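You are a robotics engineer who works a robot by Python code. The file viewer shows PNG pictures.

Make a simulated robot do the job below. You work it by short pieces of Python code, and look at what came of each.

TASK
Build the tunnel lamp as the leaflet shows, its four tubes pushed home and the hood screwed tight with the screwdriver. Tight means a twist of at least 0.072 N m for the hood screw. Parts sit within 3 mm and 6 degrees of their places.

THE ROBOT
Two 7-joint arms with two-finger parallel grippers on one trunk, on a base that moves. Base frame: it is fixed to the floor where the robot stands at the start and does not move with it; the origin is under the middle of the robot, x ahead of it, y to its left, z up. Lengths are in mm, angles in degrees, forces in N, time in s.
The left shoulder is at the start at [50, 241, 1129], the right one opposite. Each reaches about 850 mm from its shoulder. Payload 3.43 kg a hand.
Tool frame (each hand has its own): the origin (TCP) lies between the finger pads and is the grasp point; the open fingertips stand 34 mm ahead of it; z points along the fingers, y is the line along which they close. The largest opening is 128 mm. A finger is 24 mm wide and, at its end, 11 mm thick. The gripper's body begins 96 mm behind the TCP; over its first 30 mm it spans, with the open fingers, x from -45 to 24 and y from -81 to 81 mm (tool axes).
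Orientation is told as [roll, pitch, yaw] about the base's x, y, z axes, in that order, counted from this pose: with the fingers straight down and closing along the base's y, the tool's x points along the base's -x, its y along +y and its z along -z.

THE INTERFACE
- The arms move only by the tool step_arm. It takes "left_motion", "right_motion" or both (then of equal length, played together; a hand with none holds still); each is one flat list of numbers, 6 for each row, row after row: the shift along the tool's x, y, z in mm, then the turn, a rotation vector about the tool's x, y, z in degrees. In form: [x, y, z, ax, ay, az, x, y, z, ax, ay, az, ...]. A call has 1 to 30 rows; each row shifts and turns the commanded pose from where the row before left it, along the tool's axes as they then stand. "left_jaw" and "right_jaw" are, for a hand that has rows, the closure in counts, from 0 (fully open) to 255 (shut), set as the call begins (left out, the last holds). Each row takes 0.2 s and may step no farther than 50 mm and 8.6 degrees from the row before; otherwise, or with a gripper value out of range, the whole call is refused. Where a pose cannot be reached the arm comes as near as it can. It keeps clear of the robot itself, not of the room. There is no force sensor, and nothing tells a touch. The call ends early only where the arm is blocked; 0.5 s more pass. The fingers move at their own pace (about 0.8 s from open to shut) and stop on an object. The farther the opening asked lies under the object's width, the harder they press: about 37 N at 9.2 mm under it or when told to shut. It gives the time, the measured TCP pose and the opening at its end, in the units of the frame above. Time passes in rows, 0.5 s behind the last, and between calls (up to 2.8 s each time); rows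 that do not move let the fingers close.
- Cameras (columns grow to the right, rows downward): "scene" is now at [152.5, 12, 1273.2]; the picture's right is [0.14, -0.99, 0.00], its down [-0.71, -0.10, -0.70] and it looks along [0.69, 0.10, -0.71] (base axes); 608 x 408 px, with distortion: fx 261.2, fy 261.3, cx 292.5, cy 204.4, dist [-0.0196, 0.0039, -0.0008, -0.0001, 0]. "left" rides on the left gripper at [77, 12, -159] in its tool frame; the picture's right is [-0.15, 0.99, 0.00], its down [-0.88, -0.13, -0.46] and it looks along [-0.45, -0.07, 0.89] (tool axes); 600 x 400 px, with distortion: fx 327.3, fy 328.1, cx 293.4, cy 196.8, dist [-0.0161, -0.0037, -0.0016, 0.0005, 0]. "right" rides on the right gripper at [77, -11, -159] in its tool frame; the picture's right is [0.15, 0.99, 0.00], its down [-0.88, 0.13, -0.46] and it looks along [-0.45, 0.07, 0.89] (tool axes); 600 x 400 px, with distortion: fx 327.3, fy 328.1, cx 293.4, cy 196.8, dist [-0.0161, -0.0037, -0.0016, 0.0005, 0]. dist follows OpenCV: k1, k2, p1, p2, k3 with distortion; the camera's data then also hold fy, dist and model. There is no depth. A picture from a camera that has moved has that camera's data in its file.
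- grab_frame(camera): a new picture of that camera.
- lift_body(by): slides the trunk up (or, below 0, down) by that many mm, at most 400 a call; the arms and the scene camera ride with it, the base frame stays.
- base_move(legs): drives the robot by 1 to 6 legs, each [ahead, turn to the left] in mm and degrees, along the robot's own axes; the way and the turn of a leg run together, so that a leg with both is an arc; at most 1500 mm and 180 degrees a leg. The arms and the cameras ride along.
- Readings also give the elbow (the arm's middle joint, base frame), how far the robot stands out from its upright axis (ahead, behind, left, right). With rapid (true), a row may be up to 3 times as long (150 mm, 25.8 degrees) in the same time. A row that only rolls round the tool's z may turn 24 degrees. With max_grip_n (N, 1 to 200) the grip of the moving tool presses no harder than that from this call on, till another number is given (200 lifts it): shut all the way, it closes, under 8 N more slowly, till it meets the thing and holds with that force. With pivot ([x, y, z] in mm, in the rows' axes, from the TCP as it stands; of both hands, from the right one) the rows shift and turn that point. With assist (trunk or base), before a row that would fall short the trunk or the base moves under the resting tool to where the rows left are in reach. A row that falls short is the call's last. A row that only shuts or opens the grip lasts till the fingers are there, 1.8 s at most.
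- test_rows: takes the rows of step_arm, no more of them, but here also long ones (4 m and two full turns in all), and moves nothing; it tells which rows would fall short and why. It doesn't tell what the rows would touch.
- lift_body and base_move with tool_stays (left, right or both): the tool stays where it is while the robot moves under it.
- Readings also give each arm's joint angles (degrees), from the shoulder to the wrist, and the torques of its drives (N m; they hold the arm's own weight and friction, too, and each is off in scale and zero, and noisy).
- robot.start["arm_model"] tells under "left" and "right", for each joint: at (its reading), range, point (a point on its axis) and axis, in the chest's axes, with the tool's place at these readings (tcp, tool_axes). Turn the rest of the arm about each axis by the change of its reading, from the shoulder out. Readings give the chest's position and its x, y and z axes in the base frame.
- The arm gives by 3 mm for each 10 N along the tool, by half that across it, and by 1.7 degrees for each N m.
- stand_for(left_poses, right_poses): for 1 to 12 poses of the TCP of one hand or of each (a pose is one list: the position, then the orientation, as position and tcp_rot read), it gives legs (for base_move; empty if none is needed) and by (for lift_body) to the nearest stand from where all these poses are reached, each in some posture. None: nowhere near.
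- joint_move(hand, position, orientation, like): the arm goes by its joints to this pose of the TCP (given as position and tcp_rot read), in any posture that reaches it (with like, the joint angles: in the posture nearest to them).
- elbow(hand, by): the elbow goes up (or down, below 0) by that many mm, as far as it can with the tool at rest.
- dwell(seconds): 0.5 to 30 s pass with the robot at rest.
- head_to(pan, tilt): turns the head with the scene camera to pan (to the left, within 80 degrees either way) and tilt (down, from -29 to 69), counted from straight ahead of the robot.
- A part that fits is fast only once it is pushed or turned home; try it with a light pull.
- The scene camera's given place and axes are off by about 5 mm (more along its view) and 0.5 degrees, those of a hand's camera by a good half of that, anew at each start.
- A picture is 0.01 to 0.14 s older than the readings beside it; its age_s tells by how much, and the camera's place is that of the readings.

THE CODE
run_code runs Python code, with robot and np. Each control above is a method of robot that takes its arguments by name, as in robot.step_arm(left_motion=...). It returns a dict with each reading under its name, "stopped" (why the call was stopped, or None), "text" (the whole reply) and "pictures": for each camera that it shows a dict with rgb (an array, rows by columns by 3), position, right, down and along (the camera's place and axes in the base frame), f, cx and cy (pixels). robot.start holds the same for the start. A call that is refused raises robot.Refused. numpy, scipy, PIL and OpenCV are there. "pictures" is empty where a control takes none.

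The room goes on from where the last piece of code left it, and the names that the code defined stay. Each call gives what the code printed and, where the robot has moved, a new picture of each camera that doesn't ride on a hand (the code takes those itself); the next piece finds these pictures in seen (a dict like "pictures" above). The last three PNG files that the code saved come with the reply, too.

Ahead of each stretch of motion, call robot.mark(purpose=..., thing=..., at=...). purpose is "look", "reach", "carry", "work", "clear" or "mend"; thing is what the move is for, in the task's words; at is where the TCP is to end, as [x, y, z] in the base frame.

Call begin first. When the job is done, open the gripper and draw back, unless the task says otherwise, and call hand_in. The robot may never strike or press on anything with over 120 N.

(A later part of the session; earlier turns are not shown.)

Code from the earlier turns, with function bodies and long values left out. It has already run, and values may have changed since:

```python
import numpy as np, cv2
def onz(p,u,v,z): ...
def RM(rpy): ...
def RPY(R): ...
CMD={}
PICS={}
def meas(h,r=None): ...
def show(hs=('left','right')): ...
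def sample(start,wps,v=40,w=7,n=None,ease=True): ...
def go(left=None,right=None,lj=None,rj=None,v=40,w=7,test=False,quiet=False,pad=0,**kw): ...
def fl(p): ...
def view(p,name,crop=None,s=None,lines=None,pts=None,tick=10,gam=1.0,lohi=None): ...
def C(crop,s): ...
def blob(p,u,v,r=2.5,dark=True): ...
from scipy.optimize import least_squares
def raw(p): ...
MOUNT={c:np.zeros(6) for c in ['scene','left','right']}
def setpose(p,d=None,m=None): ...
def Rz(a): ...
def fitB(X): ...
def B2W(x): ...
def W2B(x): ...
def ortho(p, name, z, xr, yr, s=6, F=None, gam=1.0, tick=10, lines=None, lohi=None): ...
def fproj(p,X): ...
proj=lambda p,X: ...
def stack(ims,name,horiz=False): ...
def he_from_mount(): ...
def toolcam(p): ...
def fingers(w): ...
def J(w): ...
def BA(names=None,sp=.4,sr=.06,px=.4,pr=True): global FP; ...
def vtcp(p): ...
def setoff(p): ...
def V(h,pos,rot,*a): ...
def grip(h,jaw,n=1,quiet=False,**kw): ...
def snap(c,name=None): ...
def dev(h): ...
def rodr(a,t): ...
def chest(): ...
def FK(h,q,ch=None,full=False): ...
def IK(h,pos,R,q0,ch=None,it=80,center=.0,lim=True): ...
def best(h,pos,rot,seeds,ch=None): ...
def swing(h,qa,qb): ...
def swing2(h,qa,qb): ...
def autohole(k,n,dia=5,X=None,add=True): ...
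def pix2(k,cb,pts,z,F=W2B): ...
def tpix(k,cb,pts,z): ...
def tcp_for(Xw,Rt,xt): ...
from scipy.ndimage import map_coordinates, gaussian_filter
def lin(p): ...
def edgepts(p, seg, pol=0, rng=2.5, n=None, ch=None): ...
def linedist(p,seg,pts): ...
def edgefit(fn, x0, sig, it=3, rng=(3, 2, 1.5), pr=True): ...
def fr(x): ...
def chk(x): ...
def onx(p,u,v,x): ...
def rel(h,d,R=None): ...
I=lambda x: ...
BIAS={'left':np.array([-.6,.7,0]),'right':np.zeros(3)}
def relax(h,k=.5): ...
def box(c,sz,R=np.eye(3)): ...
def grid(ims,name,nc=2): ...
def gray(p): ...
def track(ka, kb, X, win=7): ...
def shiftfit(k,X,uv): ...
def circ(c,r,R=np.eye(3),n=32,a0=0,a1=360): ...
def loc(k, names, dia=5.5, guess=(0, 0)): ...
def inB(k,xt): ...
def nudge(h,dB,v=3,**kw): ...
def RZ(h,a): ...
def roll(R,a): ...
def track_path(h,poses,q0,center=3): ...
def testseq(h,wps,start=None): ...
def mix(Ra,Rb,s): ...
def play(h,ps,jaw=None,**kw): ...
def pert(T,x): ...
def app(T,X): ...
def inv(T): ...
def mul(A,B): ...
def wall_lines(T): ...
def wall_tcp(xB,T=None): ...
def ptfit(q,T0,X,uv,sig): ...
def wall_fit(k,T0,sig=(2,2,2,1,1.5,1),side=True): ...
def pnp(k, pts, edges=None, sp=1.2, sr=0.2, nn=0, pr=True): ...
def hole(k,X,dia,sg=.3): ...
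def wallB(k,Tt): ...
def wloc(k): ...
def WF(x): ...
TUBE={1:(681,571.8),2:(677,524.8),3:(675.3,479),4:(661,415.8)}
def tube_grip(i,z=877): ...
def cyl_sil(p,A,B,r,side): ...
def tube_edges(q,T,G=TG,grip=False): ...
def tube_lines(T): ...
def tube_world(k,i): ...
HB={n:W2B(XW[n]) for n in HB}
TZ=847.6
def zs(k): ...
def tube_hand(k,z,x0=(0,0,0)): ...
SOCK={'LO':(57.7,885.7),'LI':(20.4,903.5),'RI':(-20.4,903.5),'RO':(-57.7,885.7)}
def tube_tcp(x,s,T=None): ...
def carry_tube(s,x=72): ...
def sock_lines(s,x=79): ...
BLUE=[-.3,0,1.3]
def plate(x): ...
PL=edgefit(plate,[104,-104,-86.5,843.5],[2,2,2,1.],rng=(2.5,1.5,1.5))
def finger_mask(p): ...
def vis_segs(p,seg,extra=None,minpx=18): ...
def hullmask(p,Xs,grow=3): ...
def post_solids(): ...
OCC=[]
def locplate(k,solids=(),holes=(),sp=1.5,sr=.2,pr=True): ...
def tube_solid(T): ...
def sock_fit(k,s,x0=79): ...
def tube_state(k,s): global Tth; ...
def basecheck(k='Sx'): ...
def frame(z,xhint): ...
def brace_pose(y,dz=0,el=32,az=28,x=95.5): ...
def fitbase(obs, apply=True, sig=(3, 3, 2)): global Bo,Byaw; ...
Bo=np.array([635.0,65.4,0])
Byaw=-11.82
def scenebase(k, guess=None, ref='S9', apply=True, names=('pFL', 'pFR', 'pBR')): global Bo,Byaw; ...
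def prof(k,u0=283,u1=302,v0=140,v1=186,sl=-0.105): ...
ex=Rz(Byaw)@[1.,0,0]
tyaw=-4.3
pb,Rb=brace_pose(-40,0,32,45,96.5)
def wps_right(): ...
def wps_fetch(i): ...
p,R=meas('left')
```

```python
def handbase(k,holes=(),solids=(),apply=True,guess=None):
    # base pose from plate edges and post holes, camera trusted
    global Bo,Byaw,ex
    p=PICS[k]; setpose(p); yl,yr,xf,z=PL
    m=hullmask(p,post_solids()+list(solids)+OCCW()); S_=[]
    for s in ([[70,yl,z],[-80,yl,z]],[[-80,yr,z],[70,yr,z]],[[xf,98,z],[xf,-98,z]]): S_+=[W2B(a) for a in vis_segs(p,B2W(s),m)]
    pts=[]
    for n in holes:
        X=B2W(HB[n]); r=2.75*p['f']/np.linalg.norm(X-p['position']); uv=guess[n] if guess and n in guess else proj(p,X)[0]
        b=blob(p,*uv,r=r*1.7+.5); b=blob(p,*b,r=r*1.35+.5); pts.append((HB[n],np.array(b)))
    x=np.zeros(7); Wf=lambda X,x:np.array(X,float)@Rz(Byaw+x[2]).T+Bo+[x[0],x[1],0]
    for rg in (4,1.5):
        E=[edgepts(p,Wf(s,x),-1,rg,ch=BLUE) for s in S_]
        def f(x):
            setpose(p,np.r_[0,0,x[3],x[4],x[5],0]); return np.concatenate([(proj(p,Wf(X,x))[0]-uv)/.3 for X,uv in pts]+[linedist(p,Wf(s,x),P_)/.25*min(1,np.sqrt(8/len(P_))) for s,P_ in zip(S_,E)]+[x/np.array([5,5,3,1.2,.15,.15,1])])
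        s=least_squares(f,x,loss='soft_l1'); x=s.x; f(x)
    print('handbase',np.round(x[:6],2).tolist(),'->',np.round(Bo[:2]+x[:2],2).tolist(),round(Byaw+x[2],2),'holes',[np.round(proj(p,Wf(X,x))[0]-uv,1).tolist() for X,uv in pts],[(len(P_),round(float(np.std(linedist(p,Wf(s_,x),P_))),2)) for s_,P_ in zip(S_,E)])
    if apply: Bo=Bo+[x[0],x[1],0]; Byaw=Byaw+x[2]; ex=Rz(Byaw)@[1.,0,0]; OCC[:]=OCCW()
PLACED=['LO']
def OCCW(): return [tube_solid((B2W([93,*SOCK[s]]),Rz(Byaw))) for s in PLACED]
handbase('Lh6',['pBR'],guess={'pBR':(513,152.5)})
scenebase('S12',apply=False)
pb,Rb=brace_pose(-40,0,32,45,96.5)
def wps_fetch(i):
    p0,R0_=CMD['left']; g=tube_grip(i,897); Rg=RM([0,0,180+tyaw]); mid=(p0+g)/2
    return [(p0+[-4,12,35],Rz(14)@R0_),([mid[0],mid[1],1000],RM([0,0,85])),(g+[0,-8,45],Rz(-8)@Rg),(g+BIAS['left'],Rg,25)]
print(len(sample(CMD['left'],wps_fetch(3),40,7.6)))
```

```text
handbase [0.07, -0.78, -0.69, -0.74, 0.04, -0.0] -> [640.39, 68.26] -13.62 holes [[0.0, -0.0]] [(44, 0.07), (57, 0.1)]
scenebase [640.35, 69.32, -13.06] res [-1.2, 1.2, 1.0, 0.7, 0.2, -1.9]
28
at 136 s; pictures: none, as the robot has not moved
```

```python
robot.mark(purpose='reach',thing='tube',at=tube_grip(3,897).tolist())
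def wps_right():
    p0,R0_=meas('right')
    return [(p0+[0,0,6],R0_,6),(pb+[0,0,12],Rb,12),(pb+[0,0,3],Rb,5),(pb+[0,0,-10],Rb,3)]
r=go(left=wps_fetch(3),right=wps_right(),w=7.6)
print(W2B(meas('right')[0]+meas('right')[1]@[-12,0,34]))
snap('left','Li1'); snap('right','Ri1')
Tw=tube_world('Li1',3); print(Tw[0],RPY(Tw[1]@np.diag([-1.,1,-1])), vtcp('Li1')[0],zs('Li1'))
view('Li1','a.png',crop=(180,100,440,400),s=3,lines=tube_lines(Tw))
view('Ri1','b.png',s=2)
```

```text
left pos [727.  477.1 898.9] rot [  0.   -0.1 175.2] w 32.4 | meas-cmd [ 2.9 -0.3  1.9] [ 0.   0.1 -0.5] 
   q [90.3, 58.8, -89.3, 66.5, -90.3, 91.1, 2.9] tau [11.51, 0.72, 6.09, 0.53, -0.03, 0.1, 0.1]
right pos [733.1 -12.8 943.8] rot [  1.1  58.9 -57.9] w 0.0 | meas-cmd [-3.4 -0.3  8.8] [ 1.1 -0.  -0.2] 
   q [87.4, 11.1, -102.6, 34.1, -22.5, 92.2, -102.9] tau [11.07, 0.18, -0.9, 0.45, -2.56, -0.38, -0.03]
t 142.1 stopped None chest [198.9, 0.1, 1128.9]
[ 93.2 -40.5 916. ]
fit [0.8, -0.86, 0.57, 0.18, 0.19] sd [0.13, 0.1, 0.06, 0.05, 0.1]
 res [-0.0, 0.0, 0.0, -0.0, -0.0, -0.1, 0.0]
[677.3 479.1 848.7] [  0.    0.  176.3] [725.3 475.7 899.1] [899.1 898.9 898.9]
a.png crop (180, 100) scale 3
b.png crop (0, 0) scale 2
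at 142 s; pictures: scene, a.png, b.png
```

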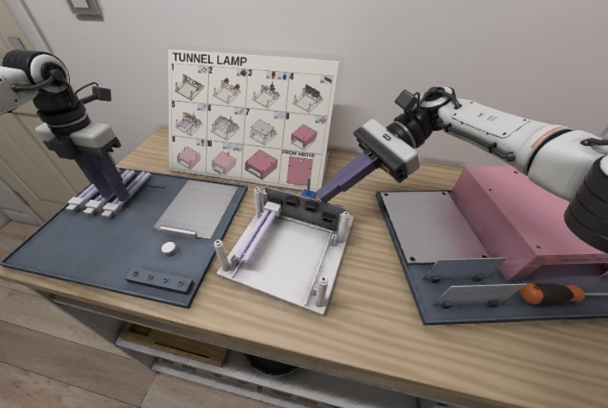

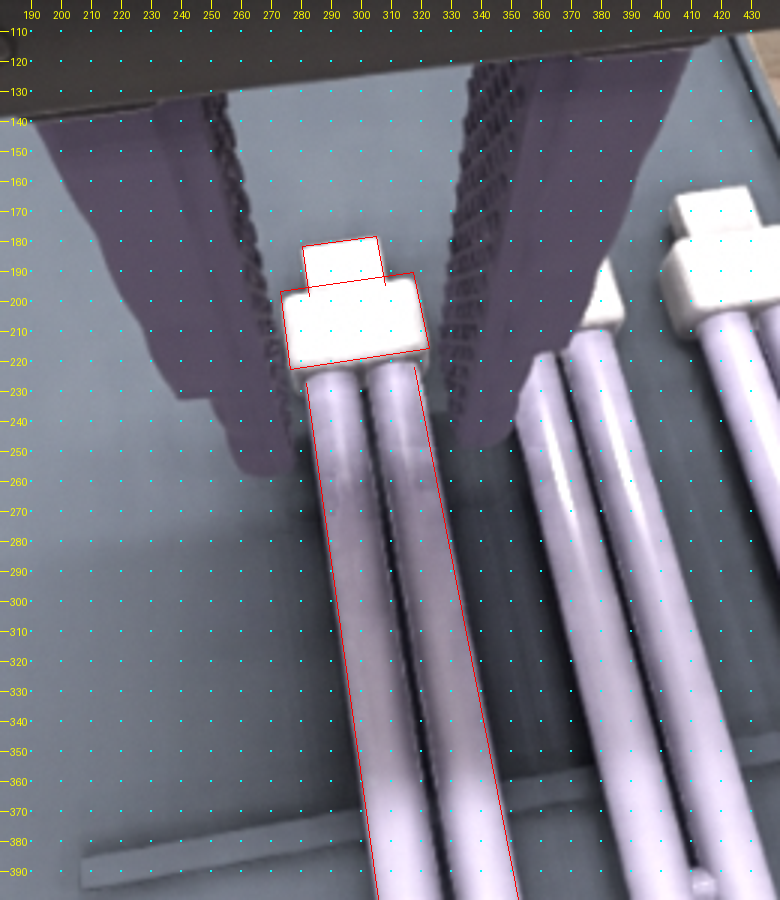

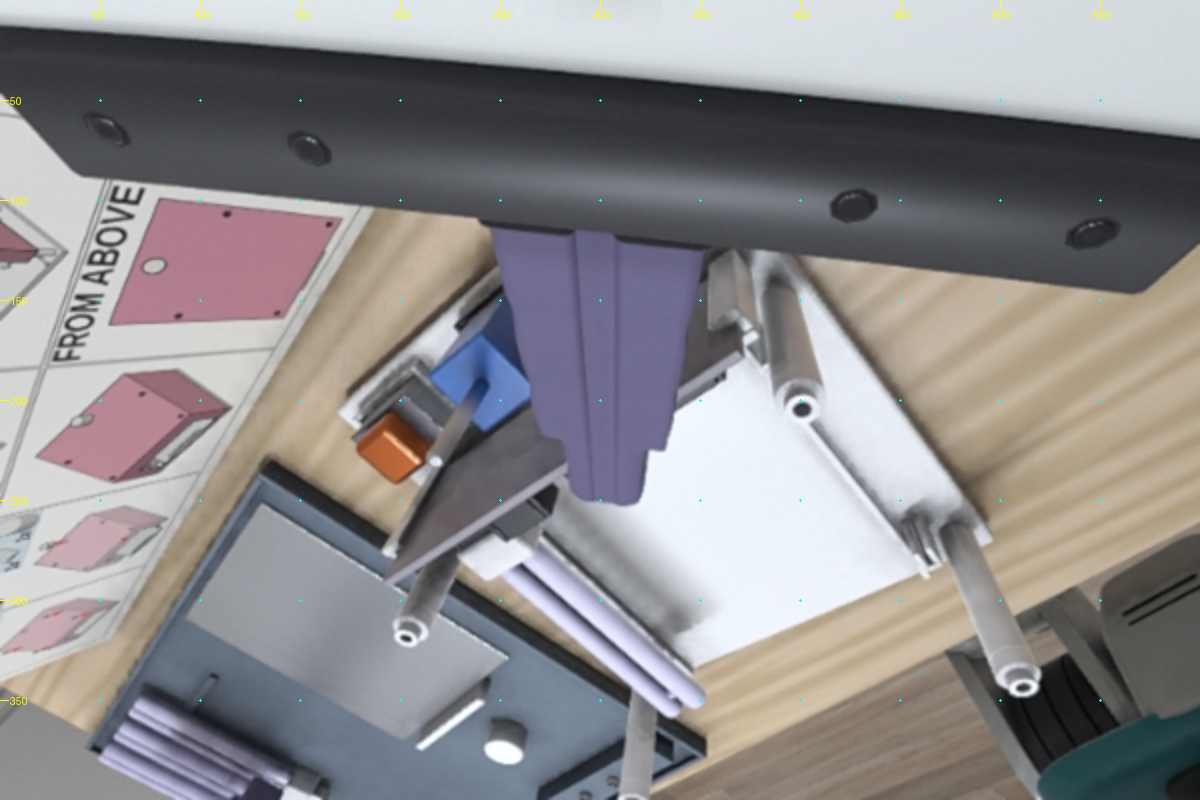

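```python
def grasp_tube(k,Tw,name):
    t,R=vtcp(k); g=app(Tw,[-48,0,0]); g[2]=875.0
    yaw=RPY(Tw[1]@np.diag([-1.,1,-1]))[2]
    d=g-np.r_[t[:2],np.mean(zs(k))]; dy=(yaw-RPY(R)[2]+180)%360-180
    print('d',d,'dyaw',dy)
    # tracking error tends to fade on the next move: count on half of it staying
    e=dev('left'); tgt=rel('left',d+0.4*e*[1,1,1],Rz(dy*.8)@CMD['left'][1])
    robot.mark(purpose='reach',thing='tube',at=tgt[0].tolist())
    go(left=[tgt],v=8)
    snap('left',name); 
    T=tube_hand(name,np.mean(zs(name))-TZ); print('in hand',T[0],zs(name))
    return T
T=grasp_tube('Li1',Tw,'Li2')
view(toolcam('Li2'),'a.png',crop=(200,110,420,400),s=3,lines=tube_lines(T))
```

```text
d [ -0.1   0.3 -24. ] dyaw 1.004522324030546
left pos [726.8 477.2 874.3] rot [  0.    0.  176.3] w 32.4 | meas-cmd [ 1.7 -0.3  0.5] [ 0.   0.  -0.2] 
   q [87.5, 58.5, -89.6, 66.0, -90.5, 87.9, 3.7] tau [10.98, 0.58, 5.96, 0.54, -0.05, -0.01, 0.11]
t 143.4 stopped None chest [199.0, 0.1, 1128.9]
fit [-0.86, 0.11, 0.04, 0.16, 0.11] sd [0.12, 0.08, 0.05, 0.04, 0.08]
 res [-0.0, -0.0, 0.0, 0.0, -0.0, -0.1, 0.1]
in hand [-48.9   0.1  26.6] [874.4 874.3 874. ]
a.png crop (200, 110) scale 3
at 143 s; pictures: scene, a.png
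```

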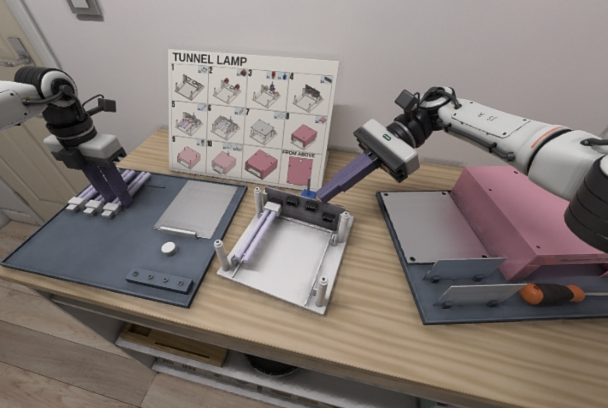

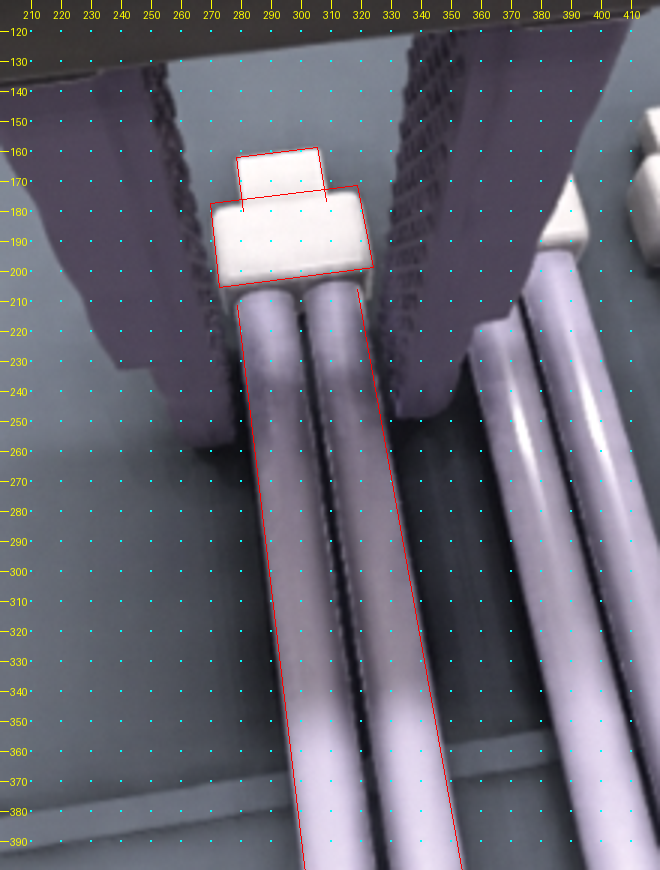

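```python
for k in ['Lh1','Lh2','Lh3','Lh4','Lh5']: print(k,zs(k))
grip('left',255,max_grip_n=28)
snap('left','Li3'); Tth=tube_hand('Li3',np.mean(zs('Li3'))-TZ); print('in hand',Tth[0],zs('Li3'))
SOCK0=dict(SOCK); SOCK={s:(y,z-1.0) for s,(y,z) in SOCK0.items()}
W=carry_tube('LI',73)
print([np.round(w[0],1).tolist() for w in W],len(sample(CMD['left'],W,40,7.6)))
go(left=W,w=7.6,test=True)
```

```text
Lh1 [911.6 911.4 910.8]
Lh2 [911.2 912.6 911.2]
Lh3 [912.2 911.5 911.1]
Lh4 [911.4 911.6 909.6]
Lh5 [911.1 910.  909.8]
left width 25.2 None t 144.4
fit [-1.91, 0.19, -0.02, 0.21, 0.17] sd [0.12, 0.08, 0.05, 0.04, 0.08]
 res [0.0, -0.0, -0.0, 0.1, -0.1, -0.1, 0.1]
in hand [-49.9   0.2  26.5] [873.6 874.5 874.1]
[[725.1, 477.5, 898.8], [722.1, 467.5, 968.8], [696.4, 280.0, 1000.0], [663.3, 87.5, 990.0], [665.3, 83.5, 969.0], [667.3, 83.5, 939.0], [667.3, 83.5, 929.0]] 34
34 every row is in reach
at 144 s; pictures: scene
```

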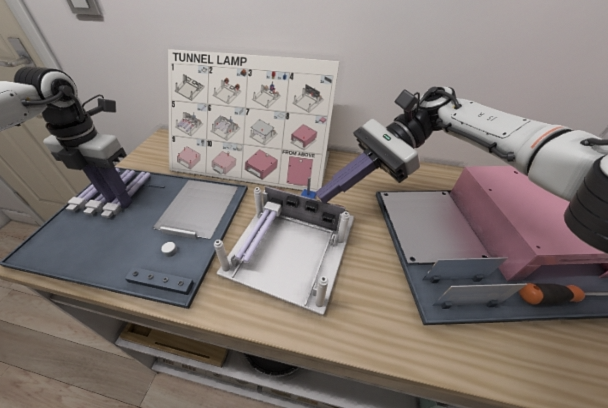

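```python
print(meas('left')[0],PICS['Li2']['tcp'][0])
def carry_tube(s,x=73):
    ph,Rh=tube_tcp(x,s); relax('left',0); p0,R0_=CMD['left']
    mid=(p0+ph)/2
    return [rel('left',[0,0,25])+(20,),(p0+[-3,-14,85],Rz(-14)@R0_),([mid[0],mid[1],1000],RM([0,0,82])),V('left',[ph[0]-5,ph[1]+8,992],Rz(8)@Rh),V('left',ph+[-2,0,30],Rh,30),V('left',ph,Rh,13)]
W=carry_tube('LI',73); print(len(sample(CMD['left'],W,42,7.8)))
robot.mark(purpose='carry',thing='tube',at=tube_tcp(93,'LI')[0].tolist())
r=go(left=W,v=42,w=7.8)
snap('left','Li4'); snap('right','Ri4')
Tth=tube_hand('Li4',Tth[0][2],x0=(Tth[0][0]+48,0,0)); print(Tth[0])
c,T=tube_state('Li4','LI'); print(zs('Li4'))
view('Li4','a.png',crop=(240,120,360,220),s=8,lines=sock_lines('LI')+tube_lines(T),gam=.7)
view('Ri4','b.png',crop=(180,180,400,360),s=5)
```

```text
[726.7 477.4 874.5] [726.8 477.2 874.3]
30
left pos [665.6  85.3 930.4] rot [  0.1  -0.3 -13.8] w 25.2 | meas-cmd [-1.7  1.8  1.4] [ 0.  -0.3 -0.2] 
   q [91.2, 24.8, -85.1, 93.3, -88.9, 95.3, -125.3] tau [12.3, 0.49, 6.87, 0.43, -0.07, 0.03, 0.1]
t 150.7 stopped None chest [198.1, 0.0, 1129.6]
fit [-2.1, 0.32, 0.37, -0.59, 0.23] sd [0.13, 0.11, 0.06, 0.05, 0.11]
 res [-0.0, 0.2, -0.1, 0.3, -0.2, 0.5, -0.3]
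[-50.1   0.3  26.5]
locplate [0.07, 0.31, -0.4, 0.06, 0.09, 0.04] sd [1.48, 0.93, 0.25, 0.17, 0.15, 0.07] [(56, 0.08), (57, 0.13)]
plug tip in B [71.99, 21.85, 904.06] axis dir [-0.5  0.2] roll 0.1 dev [-1.7  1.8  1.4]
[930.3 930.4 929.8]
a.png crop (240, 120) scale 8
b.png crop (180, 180) scale 5
at 151 s; pictures: scene, a.png, b.png
```

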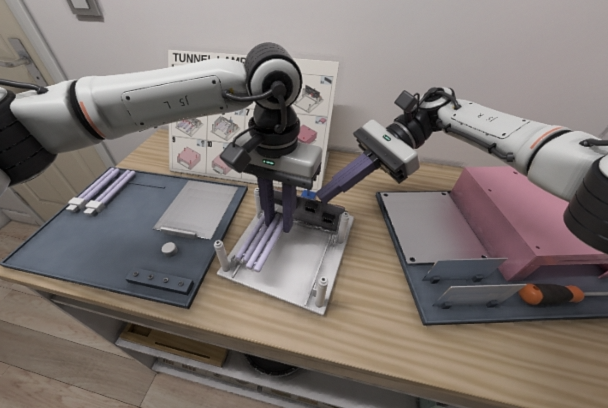

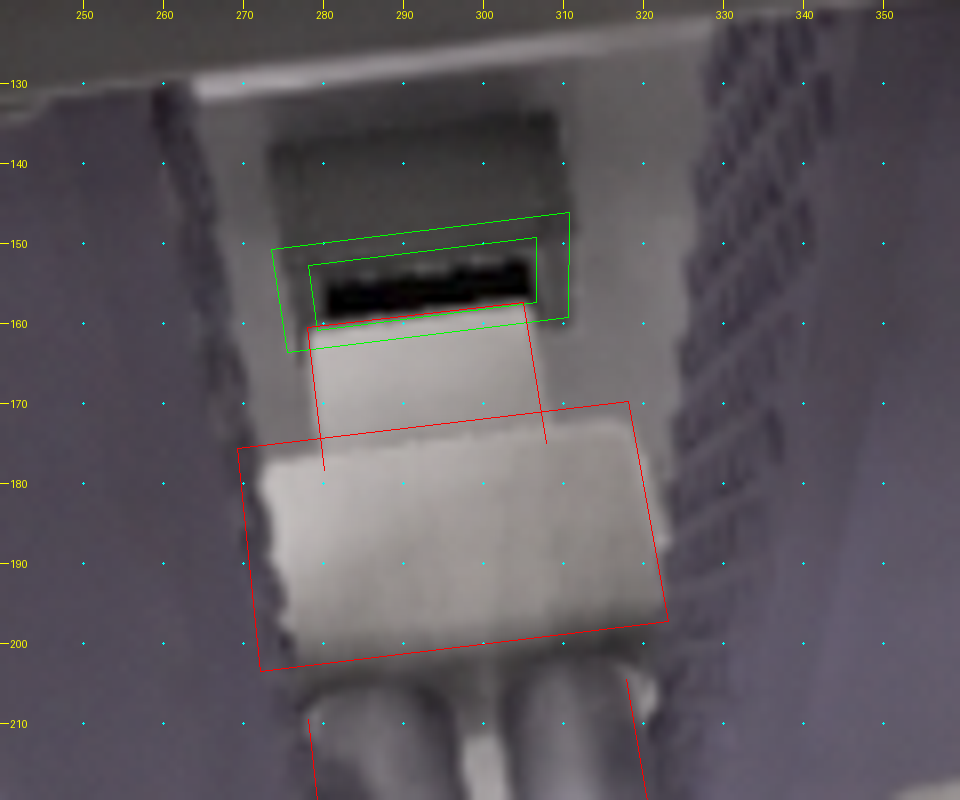

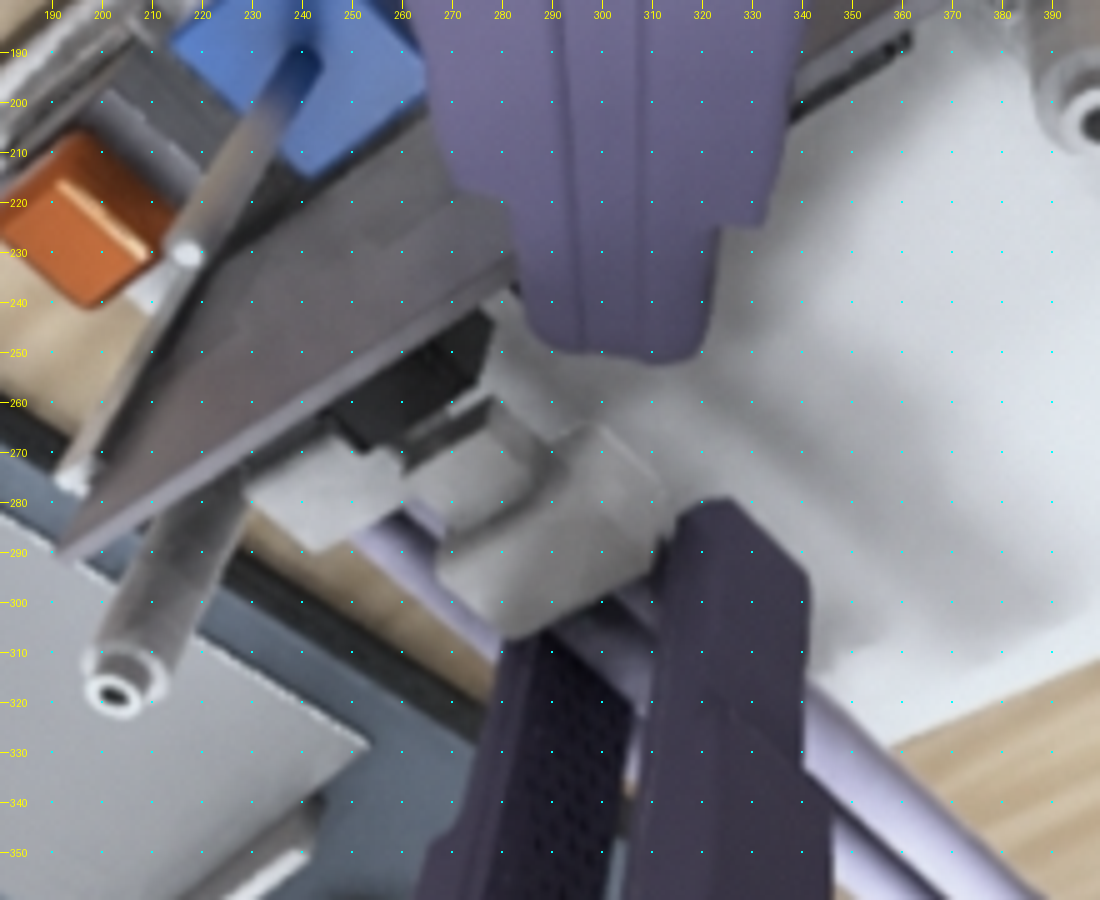

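```python
def locR(k,g={'pBL':(202.5,318.3),'pBR':(401,204),'pFR':(511,343)}):
    p=PICS[k]; setpose(p); pts=[]
    for n,uv in g.items():
        X=B2W(HB[n]); r=2.75*p['f']/np.linalg.norm(X-p['position']); b=blob(p,*uv,r=r*1.7+.5); b=blob(p,*b,r=r*1.35+.5); pts.append((X,np.array(b),.3))
    pnp(k,pts,sp=2,sr=.3)
locR('Ri4')
def plug_lines(T): return box(app(T,[-7,0,0]),[14,18.3,8.2],T[1])
def sock_box(s,x0=79,x1=93): return [(l,(0,255,0)) for l in box(B2W([(x0+x1)/2,*SOCK[s]]),[x1-x0,25.3,15.4],Rz(Byaw))]
a=view('Ri4',None,crop=(235,230,320,310),s=9,lohi=(0,170),gam=.8)
b=view('Ri4',None,crop=(235,230,320,310),s=9,lohi=(0,170),gam=.8,lines=plug_lines(T)+sock_box('LI'))
stack([a,b],'a.png',horiz=True)
vs,pf=prof('Li4',v0=124,v1=180); print(dict(zip(vs.tolist(),np.round(pf).astype(int).tolist())))
view('Li4','b.png',crop=(262,122,328,185),s=14,lohi=(0,130))
```

```text
pnp [-8.53, 0.92, 7.84, 0.24, -3.55, 0.47] res [[-0.1, -0.0], [0.0, 0.3], [0.1, -0.2]]
{124: 39, 125: 48, 126: 79, 127: 104, 128: 96, 129: 61, 130: 38, 131: 32, 132: 31, 133: 29, 134: 27, 135: 24, 136: 21, 137: 22, 138: 24, 139: 27, 140: 29, 141: 32, 142: 33, 143: 34, 144: 35, 145: 36, 146: 37, 147: 37, 148: 37, 149: 38, 150: 40, 151: 35, 152: 35, 153: 35, 154: 16, 155: 3, 156: 2, 157: 1, 158: 24, 159: 85, 160: 141, 161: 150, 162: 148, 163: 146, 164: 146, 165: 145, 166: 143, 167: 141, 168: 138, 169: 135, 170: 131, 171: 129, 172: 127, 173: 123, 174: 121, 175: 136, 176: 146, 177: 147, 178: 146, 179: 144}
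b.png crop (262, 122) scale 14
at 151 s; pictures: a.png, b.png
```

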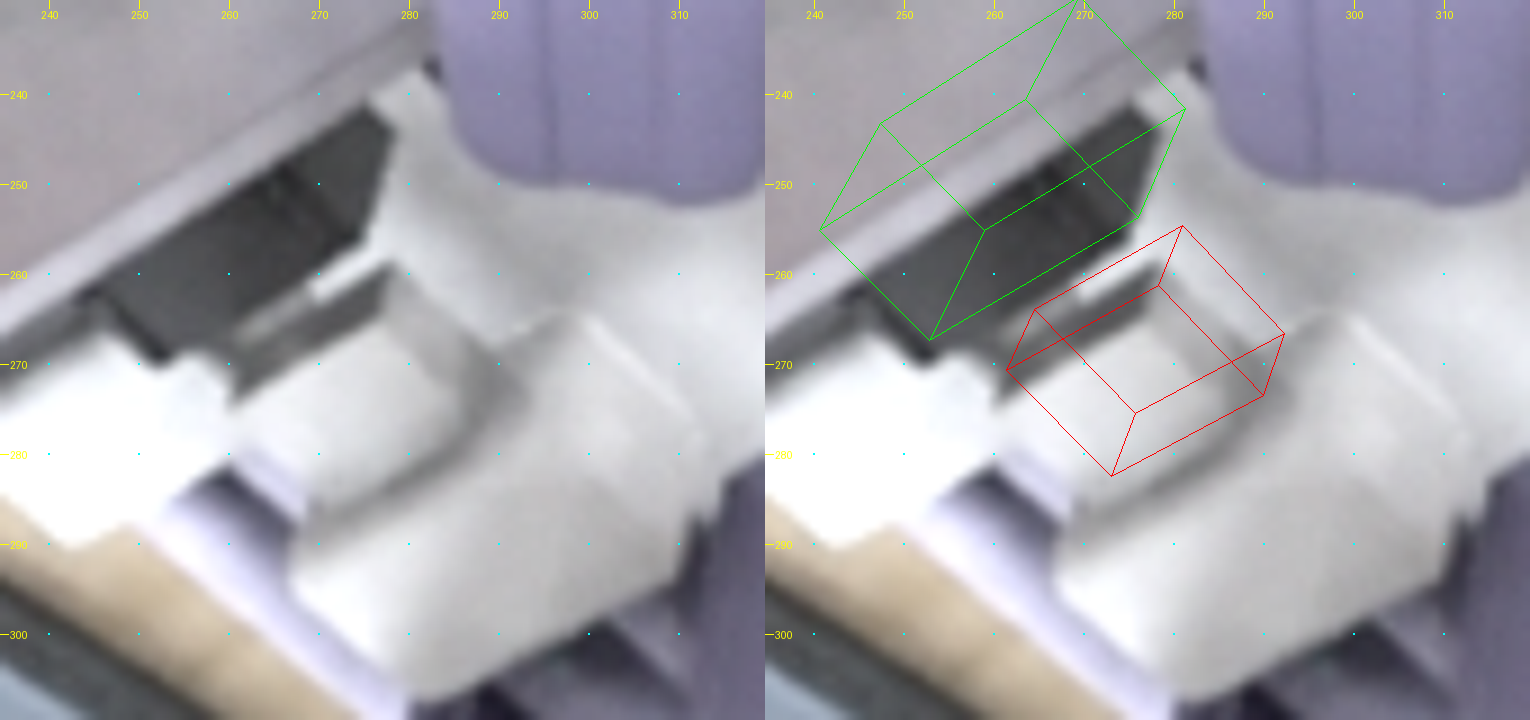

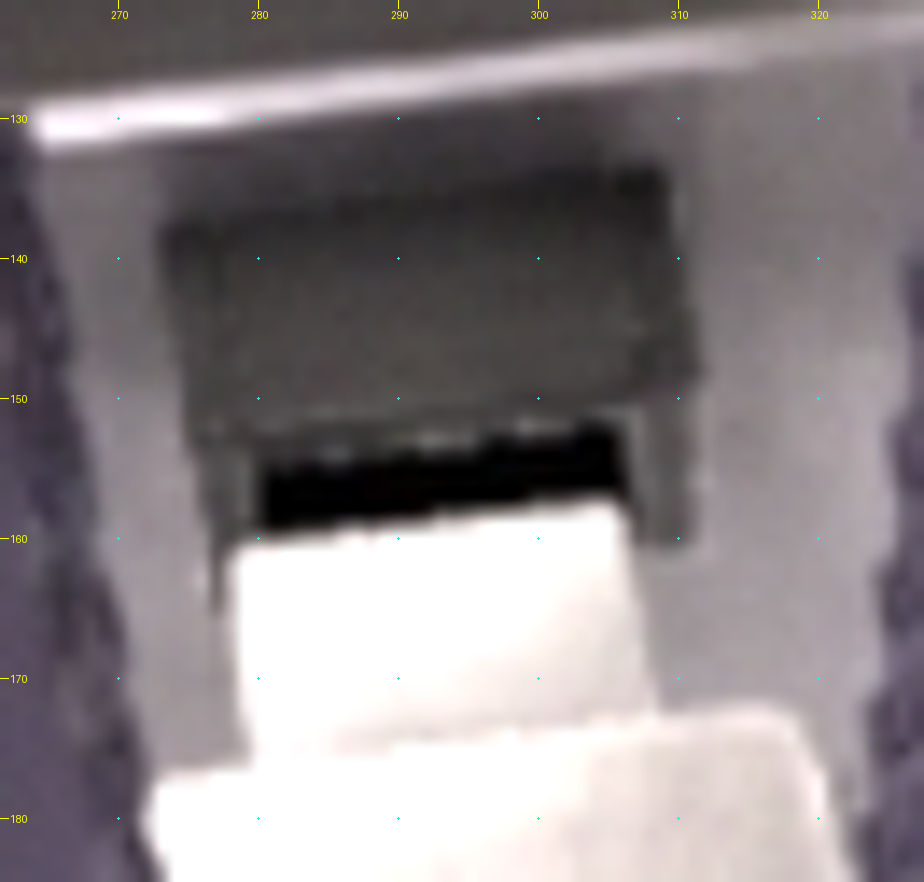

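```python
p=PICS['Ri4']; setpose(p); print(MOUNT)
for n,uv in {'pBL':(202.5,318.3),'pBR':(401,204),'pFR':(511,343)}.items():
    X=B2W(HB[n]); r=2.75*p['f']/np.linalg.norm(X-p['position']); b=blob(p,*uv,r=r*1.7+.5); b=blob(p,*b,r=r*1.35+.5); print(n,np.round(b,1),proj(p,X),W2B(onz(p,*b,924.1)))
print(vtcp('Ri4')[0],RPY(vtcp('Ri4')[1]),meas('right')[0],RPY(meas('right')[1]))
view('Ri4','a.png',crop=(150,110,560,400),s=3.5,pts=B2W(list(HB.values())),lines=plug_lines(T)+sock_box('LI')+[B2W([[94,85.7,916.8],[94,-85.7,916.8],[96,-85.7,916.8],[96,85.7,916.8],[94,85.7,916.8]]),B2W([[152,104.6,840.7],[-87.3,104.6,840.7],[-87.3,-104.6,840.7],[152,-104.6,840.7],[152,104.6,840.7]])])
```

```text
{'scene': array([-2.5, -0.7, -3.6,  0.3,  0.5,  0.3]), 'left': array([ 2.8, -1.9,  0.4,  0.1, -0.2, -0.1]), 'right': array([ 0.2, -0.4,  3. ,  0.1,  0. , -0. ])}
pBL [204.8 312.8] [[200.6 320. ]] [ 75.7  82.  924.1]
pBR [400.2 204.4] [[397.7 207.2]] [ 72.7 -94.1 924.1]
pFR [511.1 352.7] [[507.7 345.1]] [-80.7 -90.5 924.1]
[734.2 -13.8 943.2] [  1.3  58.7 -57.6] [733.  -12.9 943.8] [  1.   58.7 -58. ]
a.png crop (150, 110) scale 3.5
at 151 s; pictures: a.png
```

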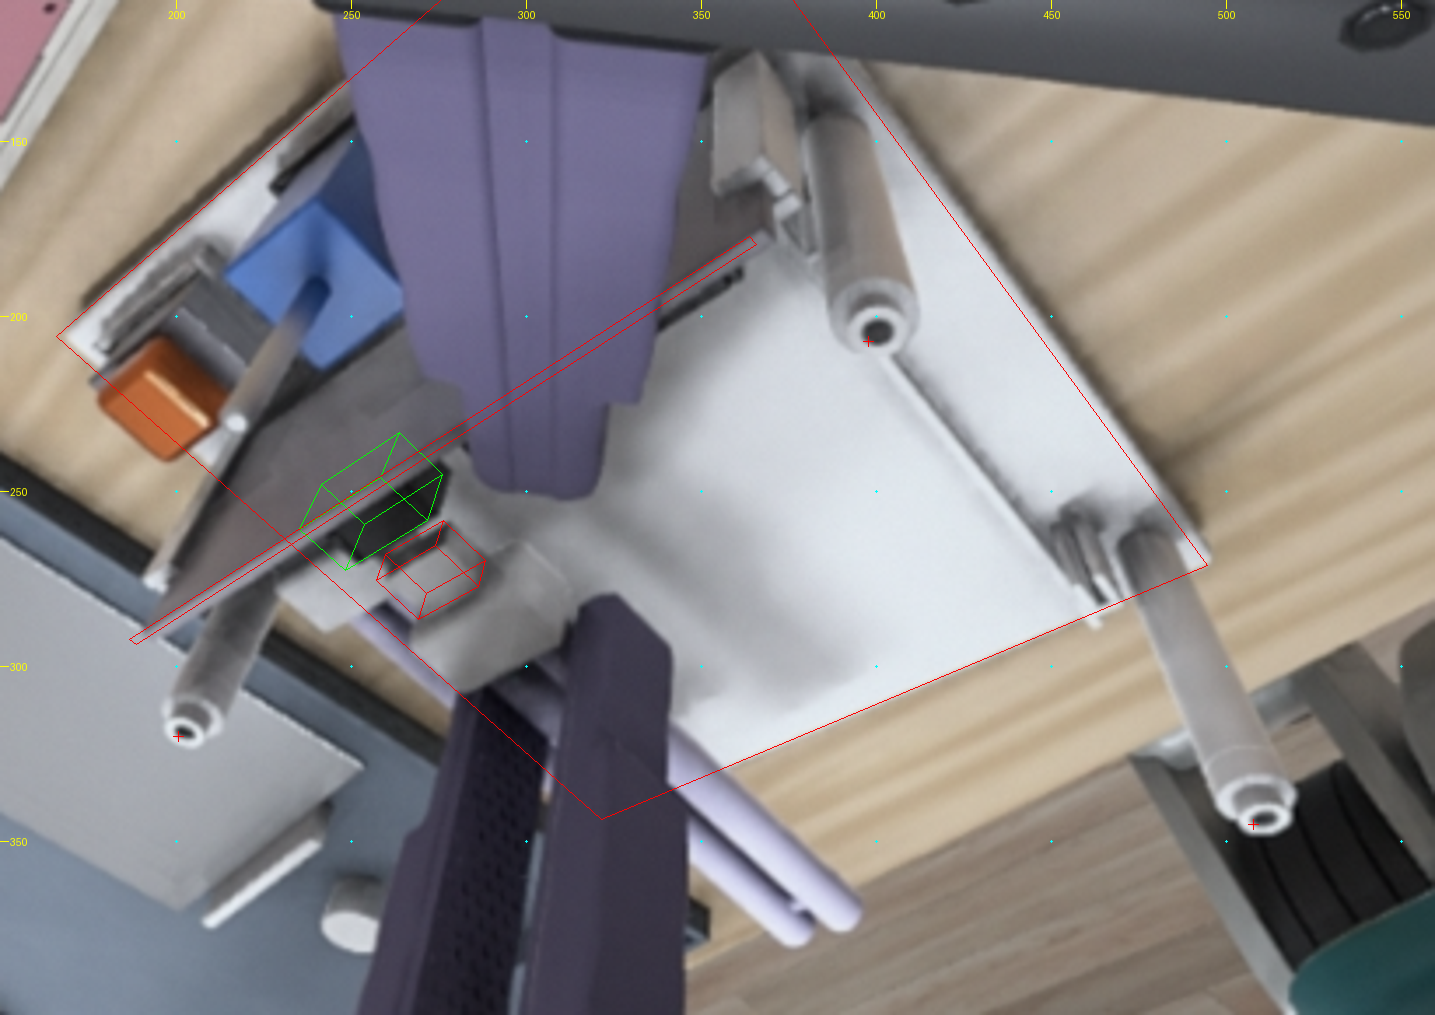

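```python
def locR(k,g={'pBL':(202.5,318.5),'pBR':(400.2,204.4),'pFR':(511,343.3)}):
    p=PICS[k]; setpose(p); pts=[]
    for n,uv in g.items():
        X=B2W(HB[n]); b=blob(p,*uv,r={'pBL':2.6,'pBR':4.5,'pFR':2.8}[n]); pts.append((X,np.array(b),.3))
    pnp(k,pts,sp=2,sr=.3)
locR('Ri4')
cR=C((235,230),9); cL=C((262,122),14); pR=PICS['Ri4']; pL=PICS['Li4']
def fitpt(obs,x0):
    f=lambda x:np.concatenate([proj(p,B2W(x+np.array(d)))[0]-uv for p,d,uv in obs])
    s=least_squares(f,np.array(x0,float)); print(np.round(s.x,2).tolist(),np.round(s.fun,1).tolist()); return s.x
so=fitpt([(pR,[0,-12.65,7.7],cR(365,240)),(pR,[0,12.65,7.7],cR(160,367)),(pR,[0,-12.65,-7.7],cR(395,130)),(pL,[0,-12.65,7.7],cL(703,372)),(pL,[0,-12.65,-7.7],cL(692,545)),(pL,[0,12.65,-7.7],cL(212,615))],[79,20,902])
pl=fitpt([(pR,[0,-9.15,4.1],cR(381,320)),(pR,[0,9.15,4.1],cR(233,405)),(pR,[0,-9.15,-4.1],cR(393,262)),(pL,[0,9.15,4.1],cL(231,545)),(pL,[0,-9.15,4.1],cL(622,500))],[72,21,904])
print(so-pl)
```

```text
pnp [-0.32, 2.0, 0.48, -0.02, -0.07, -0.12] res [[-0.1, -0.1], [-0.0, 0.1], [0.0, -0.1]]
[78.15, 19.96, 901.58] [-0.1, 0.1, -0.8, 0.4, 0.9, -0.7, -0.1, -0.2, 0.4, 0.5, -0.3, -0.1]
[71.2, 21.45, 905.08] [-0.3, 0.1, -0.8, 0.7, 0.6, -0.7, 0.5, 0.2, -0.2, 0.0]
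[ 6.9 -1.5 -3.5]
at 151 s; pictures: none, as the robot has not moved
```

```python
def eprof(p,X0,X1,off=8):
    # mean grey profile across the projected edge X0-X1 (B frame), against z offset at fixed x
    g=lin(p).mean(2); dz=np.arange(-off,off+.01,.25); out=[]
    for d in dz:
        P_=B2W(np.linspace(X0,X1,15)+[0,0,d]); uv=proj(p,P_); out.append(map_coordinates(g,[uv[:,1],uv[:,0]],order=3).mean())
    return dz,np.array(out)
def peaks(dz,pf,n=5):
    lg=np.log(np.maximum(pf,1e-4)); gr=np.gradient(pf,dz); a=np.abs(gr)/np.maximum(gaussian_filter(pf,4),1e-3)
    idx=[i for i in range(1,len(a)-1) if abs(gr[i])>abs(gr[i-1]) and abs(gr[i])>=abs(gr[i+1])]
    idx=sorted(idx,key=lambda i:-a[i])[:n]
    return sorted([(round(dz[i]+.125*(abs(gr[i-1])-abs(gr[i+1]))/(abs(gr[i-1])-2*abs(gr[i])+abs(gr[i+1])),2),round(float(np.sign(gr[i])*a[i]),2)) for i in idx])
print('cams',W2B(pL['position']),W2B(pR['position']))
for nm,p,x,y0,y1,z in (('sockL',pL,78.15,14,26,909.3),('sockR',pR,78.15,9,15,909.3),('sockR2',pR,78.15,18,23,909.3),('plugL',pL,71.2,15,27,909.2),('plugR',pR,71.2,15,27,909.2),('wallL',pL,93,0,30,916.8),('wallR',pR,93,15,28,916.8)):
    print(nm,peaks(*eprof(p,[x,y0,z],[x,y1,z],off=10)))
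```

```text
cams [ -54.4   29.8 1089.1] [ 166.9 -131.7 1089. ]
sockL [(np.float64(-7.23), 1.08), (np.float64(-6.09), -0.67), (np.float64(-3.89), 1.15), (np.float64(-2.16), -0.22), (np.float64(-0.53), 0.18)]
sockR [(np.float64(-6.82), -0.04), (np.float64(-3.43), -0.08), (np.float64(0.33), 0.43), (np.float64(4.83), -0.27), (np.float64(8.07), 0.04)]
sockR2 [(np.float64(-8.36), 0.04), (np.float64(-4.57), 0.02), (np.float64(0.5), 0.28), (np.float64(3.52), -0.07), (np.float64(6.96), 0.19)]
plugL [(np.float64(0.06), -0.8), (np.float64(2.69), 1.01), (np.float64(3.77), -0.7), (np.float64(5.85), 1.21), (np.float64(7.49), -0.22)]
plugR [(np.float64(-8.63), -0.29), (np.float64(-5.14), 0.03), (np.float64(-0.5), 0.32), (np.float64(3.24), -0.0), (np.float64(9.5), -0.06)]
wallL [(np.float64(-7.5), 0.05), (np.float64(-3.23), 0.47), (np.float64(-0.29), -0.47), (np.float64(2.13), 0.03), (np.float64(8.75), -0.03)]
wallR [(np.float64(-8.19), -0.02), (np.float64(-4.95), 0.1), (np.float64(2.86), -0.28), (np.float64(6.15), 0.01), (np.float64(7.64), -0.05)]
at 151 s; pictures: none, as the robot has not moved
```

```python
def glass_lines(T,L=155): return [app(T,[[-34,s*6.8,0],[-L,s*6.8,0]]) for s in (1,-1)]+[circ(app(T,[-L,s*6.8,0]),6,T[1]@np.array([[0,0,1],[1,0,0],[0,1,0]])) for s in (1,-1)]
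T2=(B2W([71.4,21.5,904.9]),T[1]); TLO=(B2W([91.5,57.3,884.0]),Rz(Byaw))
view('Ri4','a.png',crop=(230,240,420,400),s=6,lines=glass_lines(T2)+[(l,(0,255,0)) for l in glass_lines(TLO)])
```

```text
a.png crop (230, 240) scale 6
at 151 s; pictures: a.png
```

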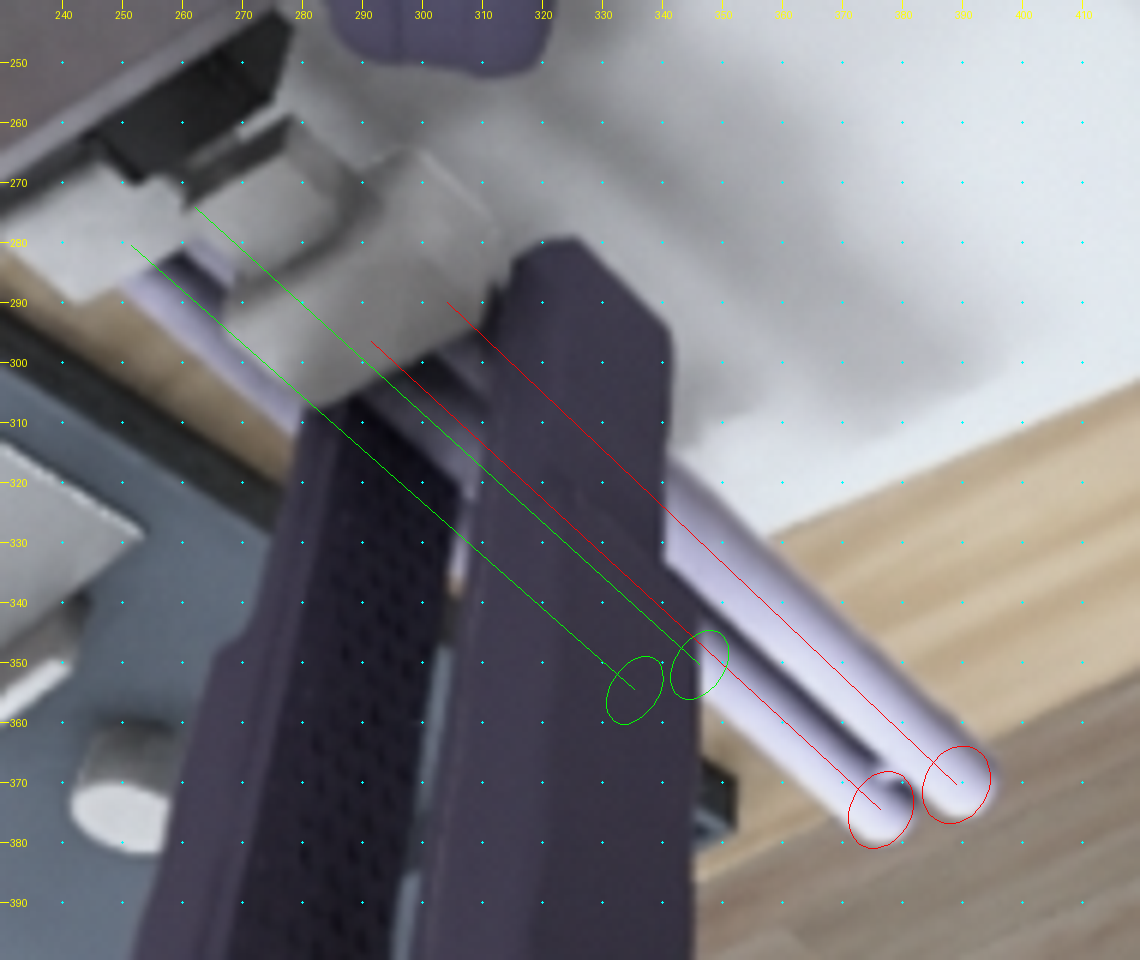

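```python
nudge('left',[3,-0.7,-2.7],v=3); show(['left'])
snap('left','Li5'); snap('right','Ri5'); locR('Ri5'); c,T=tube_state('Li5','LI')
def relplug(kL,kR,s,xs,zt,T,ysR=None):
    # socket mouth top edge and plug top edge from both cameras
    pL,pR=PICS[kL],PICS[kR]; y=SOCK[s][0]; c=W2B(T[0]); out=[]
    for nm,p,x,y0,y1,z in (('sockL',pL,xs,y-6,y+6,zt),('sockR',pR,xs,y-11,y-2,zt),('plugL',pL,c[0],c[1]-6,c[1]+6,c[2]+4.15),('plugR',pR,c[0],c[1]-6,c[1]+6,c[2]+4.15)):
        print(nm,round(x,1),round(z,1),[(float(a),float(b)) for a,b in peaks(*eprof(p,[x,y0,z],[x,y1,z],off=9),n=4)])
Tth=(np.array([-49.45,0.3,25.6]),Tth[1]); T=mul(vtcp('Li5'),Tth); print(W2B(T[0]))
relplug('Li5','Ri5','LI',77.85,909.1,T)
a=view('Li5',None,crop=(262,122,328,185),s=11,lohi=(0,130)); b=view('Ri5',None,crop=(235,230,320,310),s=9,lohi=(0,170),gam=.8); stack([a,b],'a.png',horiz=True)
```

```text
left pos [669.4  82.3 926.9] rot [ -0.1   0.2 -13.8] w 25.2 | meas-cmd [-0.6  0.2  0.6] [-0.   0.2 -0.2] 
   q [90.9, 24.2, -85.2, 92.0, -88.8, 95.2, -126.0] tau [12.31, 0.77, 7.09, -0.15, -0.01, 0.0, -0.03]
t 151.6 stopped None chest [198.1, 0.0, 1129.6]
pnp [-0.44, 2.02, 0.59, -0.05, -0.09, -0.13] res [[-0.1, -0.1], [-0.0, 0.1], [0.0, -0.1]]
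locplate [0.04, 0.17, -0.84, 0.05, 0.06, 0.17] sd [1.47, 0.91, 0.24, 0.17, 0.14, 0.08] [(55, 0.09), (57, 0.11)]
plug tip in B [74.78, 20.75, 901.08] axis dir [-0.4 -0. ] roll -0.11 dev [-0.6  0.2  0.6]
[ 74.1  20.7 901.9]
sockL 77.8 909.1 [(-8.44, -0.93), (-3.86, 0.92), (-0.8, 0.34), (1.06, -0.06)]
sockR 77.8 909.1 [(-5.19, -0.03), (-0.42, 0.09), (3.62, 0.37), (7.97, 0.02)]
plugL 74.1 906.1 [(-8.16, 0.02), (-0.05, -0.84), (4.4, 0.95), (7.37, 0.36)]
plugR 74.1 906.1 [(-4.99, 0.06), (-0.81, 0.35), (5.19, 0.02), (8.46, 0.01)]
at 152 s; pictures: scene, a.png
```

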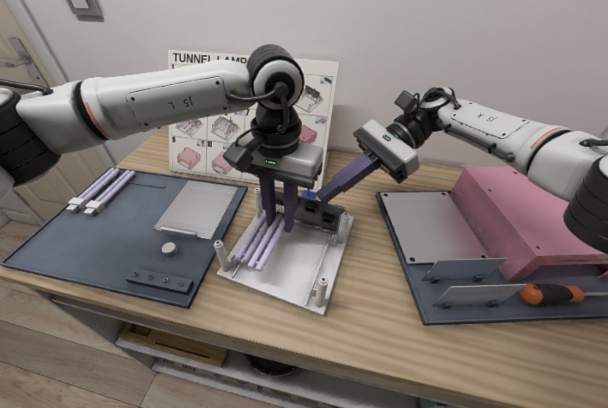

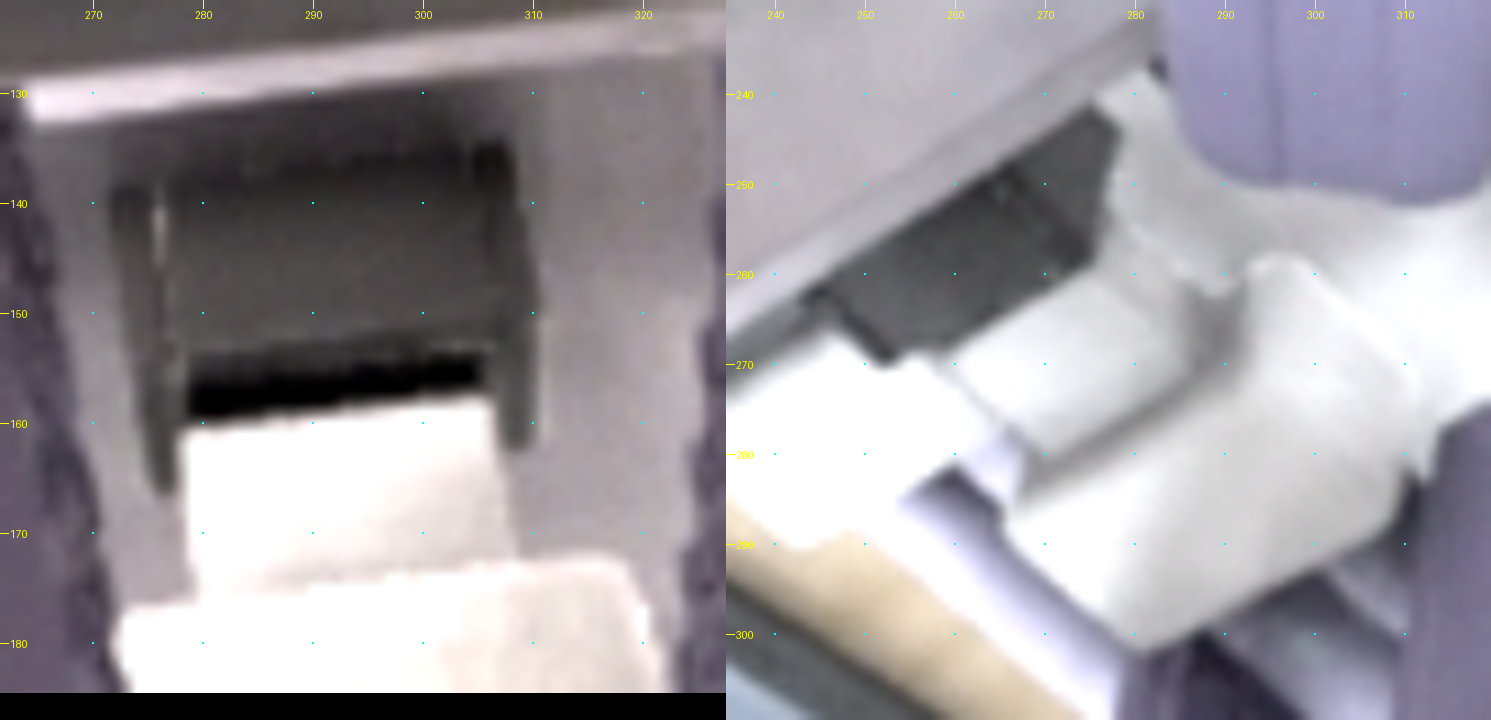

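```python
robot.mark(purpose='work',thing='tube',at=tube_tcp(91.5,'LI')[0].tolist())
go(left=[rel('left',ex*1.5+[0,0,-0.6]),rel('left',ex*8+[0,0,-0.6])],v=2.5)
snap('left','Li6'); snap('right','Ri6'); locR('Ri6'); c,T=tube_state('Li6','LI')
a=view('Li6',None,crop=(262,122,328,185),s=11,lohi=(0,130)); b=view('Ri6',None,crop=(235,230,320,310),s=9,lohi=(0,170),gam=.8); stack([a,b],'a.png',horiz=True)
```

```text
left pos [672.4  81.3 927.7] rot [  0.1   0.8 -13.7] w 25.2 | meas-cmd [-5.4  1.1  2. ] [ 0.3  0.8 -0.1] 
   q [90.8, 23.3, -85.3, 89.9, -88.5, 95.6, -127.0] tau [13.94, 0.43, 7.93, -2.79, -1.39, -1.58, -0.12]
t 152.8 stopped None chest [197.6, -0.7, 1129.7]
pnp [-0.39, 1.14, 0.45, 0.01, -0.23, -0.07] res [[-0.1, -0.0], [0.0, 0.1], [0.0, -0.1]]
locplate [-0.08, -0.35, -0.0, -0.04, -0.03, 0.11] sd [1.48, 0.91, 0.23, 0.17, 0.14, 0.08] [(55, 0.06), (58, 0.11)]
plug tip in B [78.45, 21.61, 900.96] axis dir [-0.3 -0.7] roll 0.01 dev [-5.4  1.1  2. ]
at 153 s; pictures: scene, a.png
```

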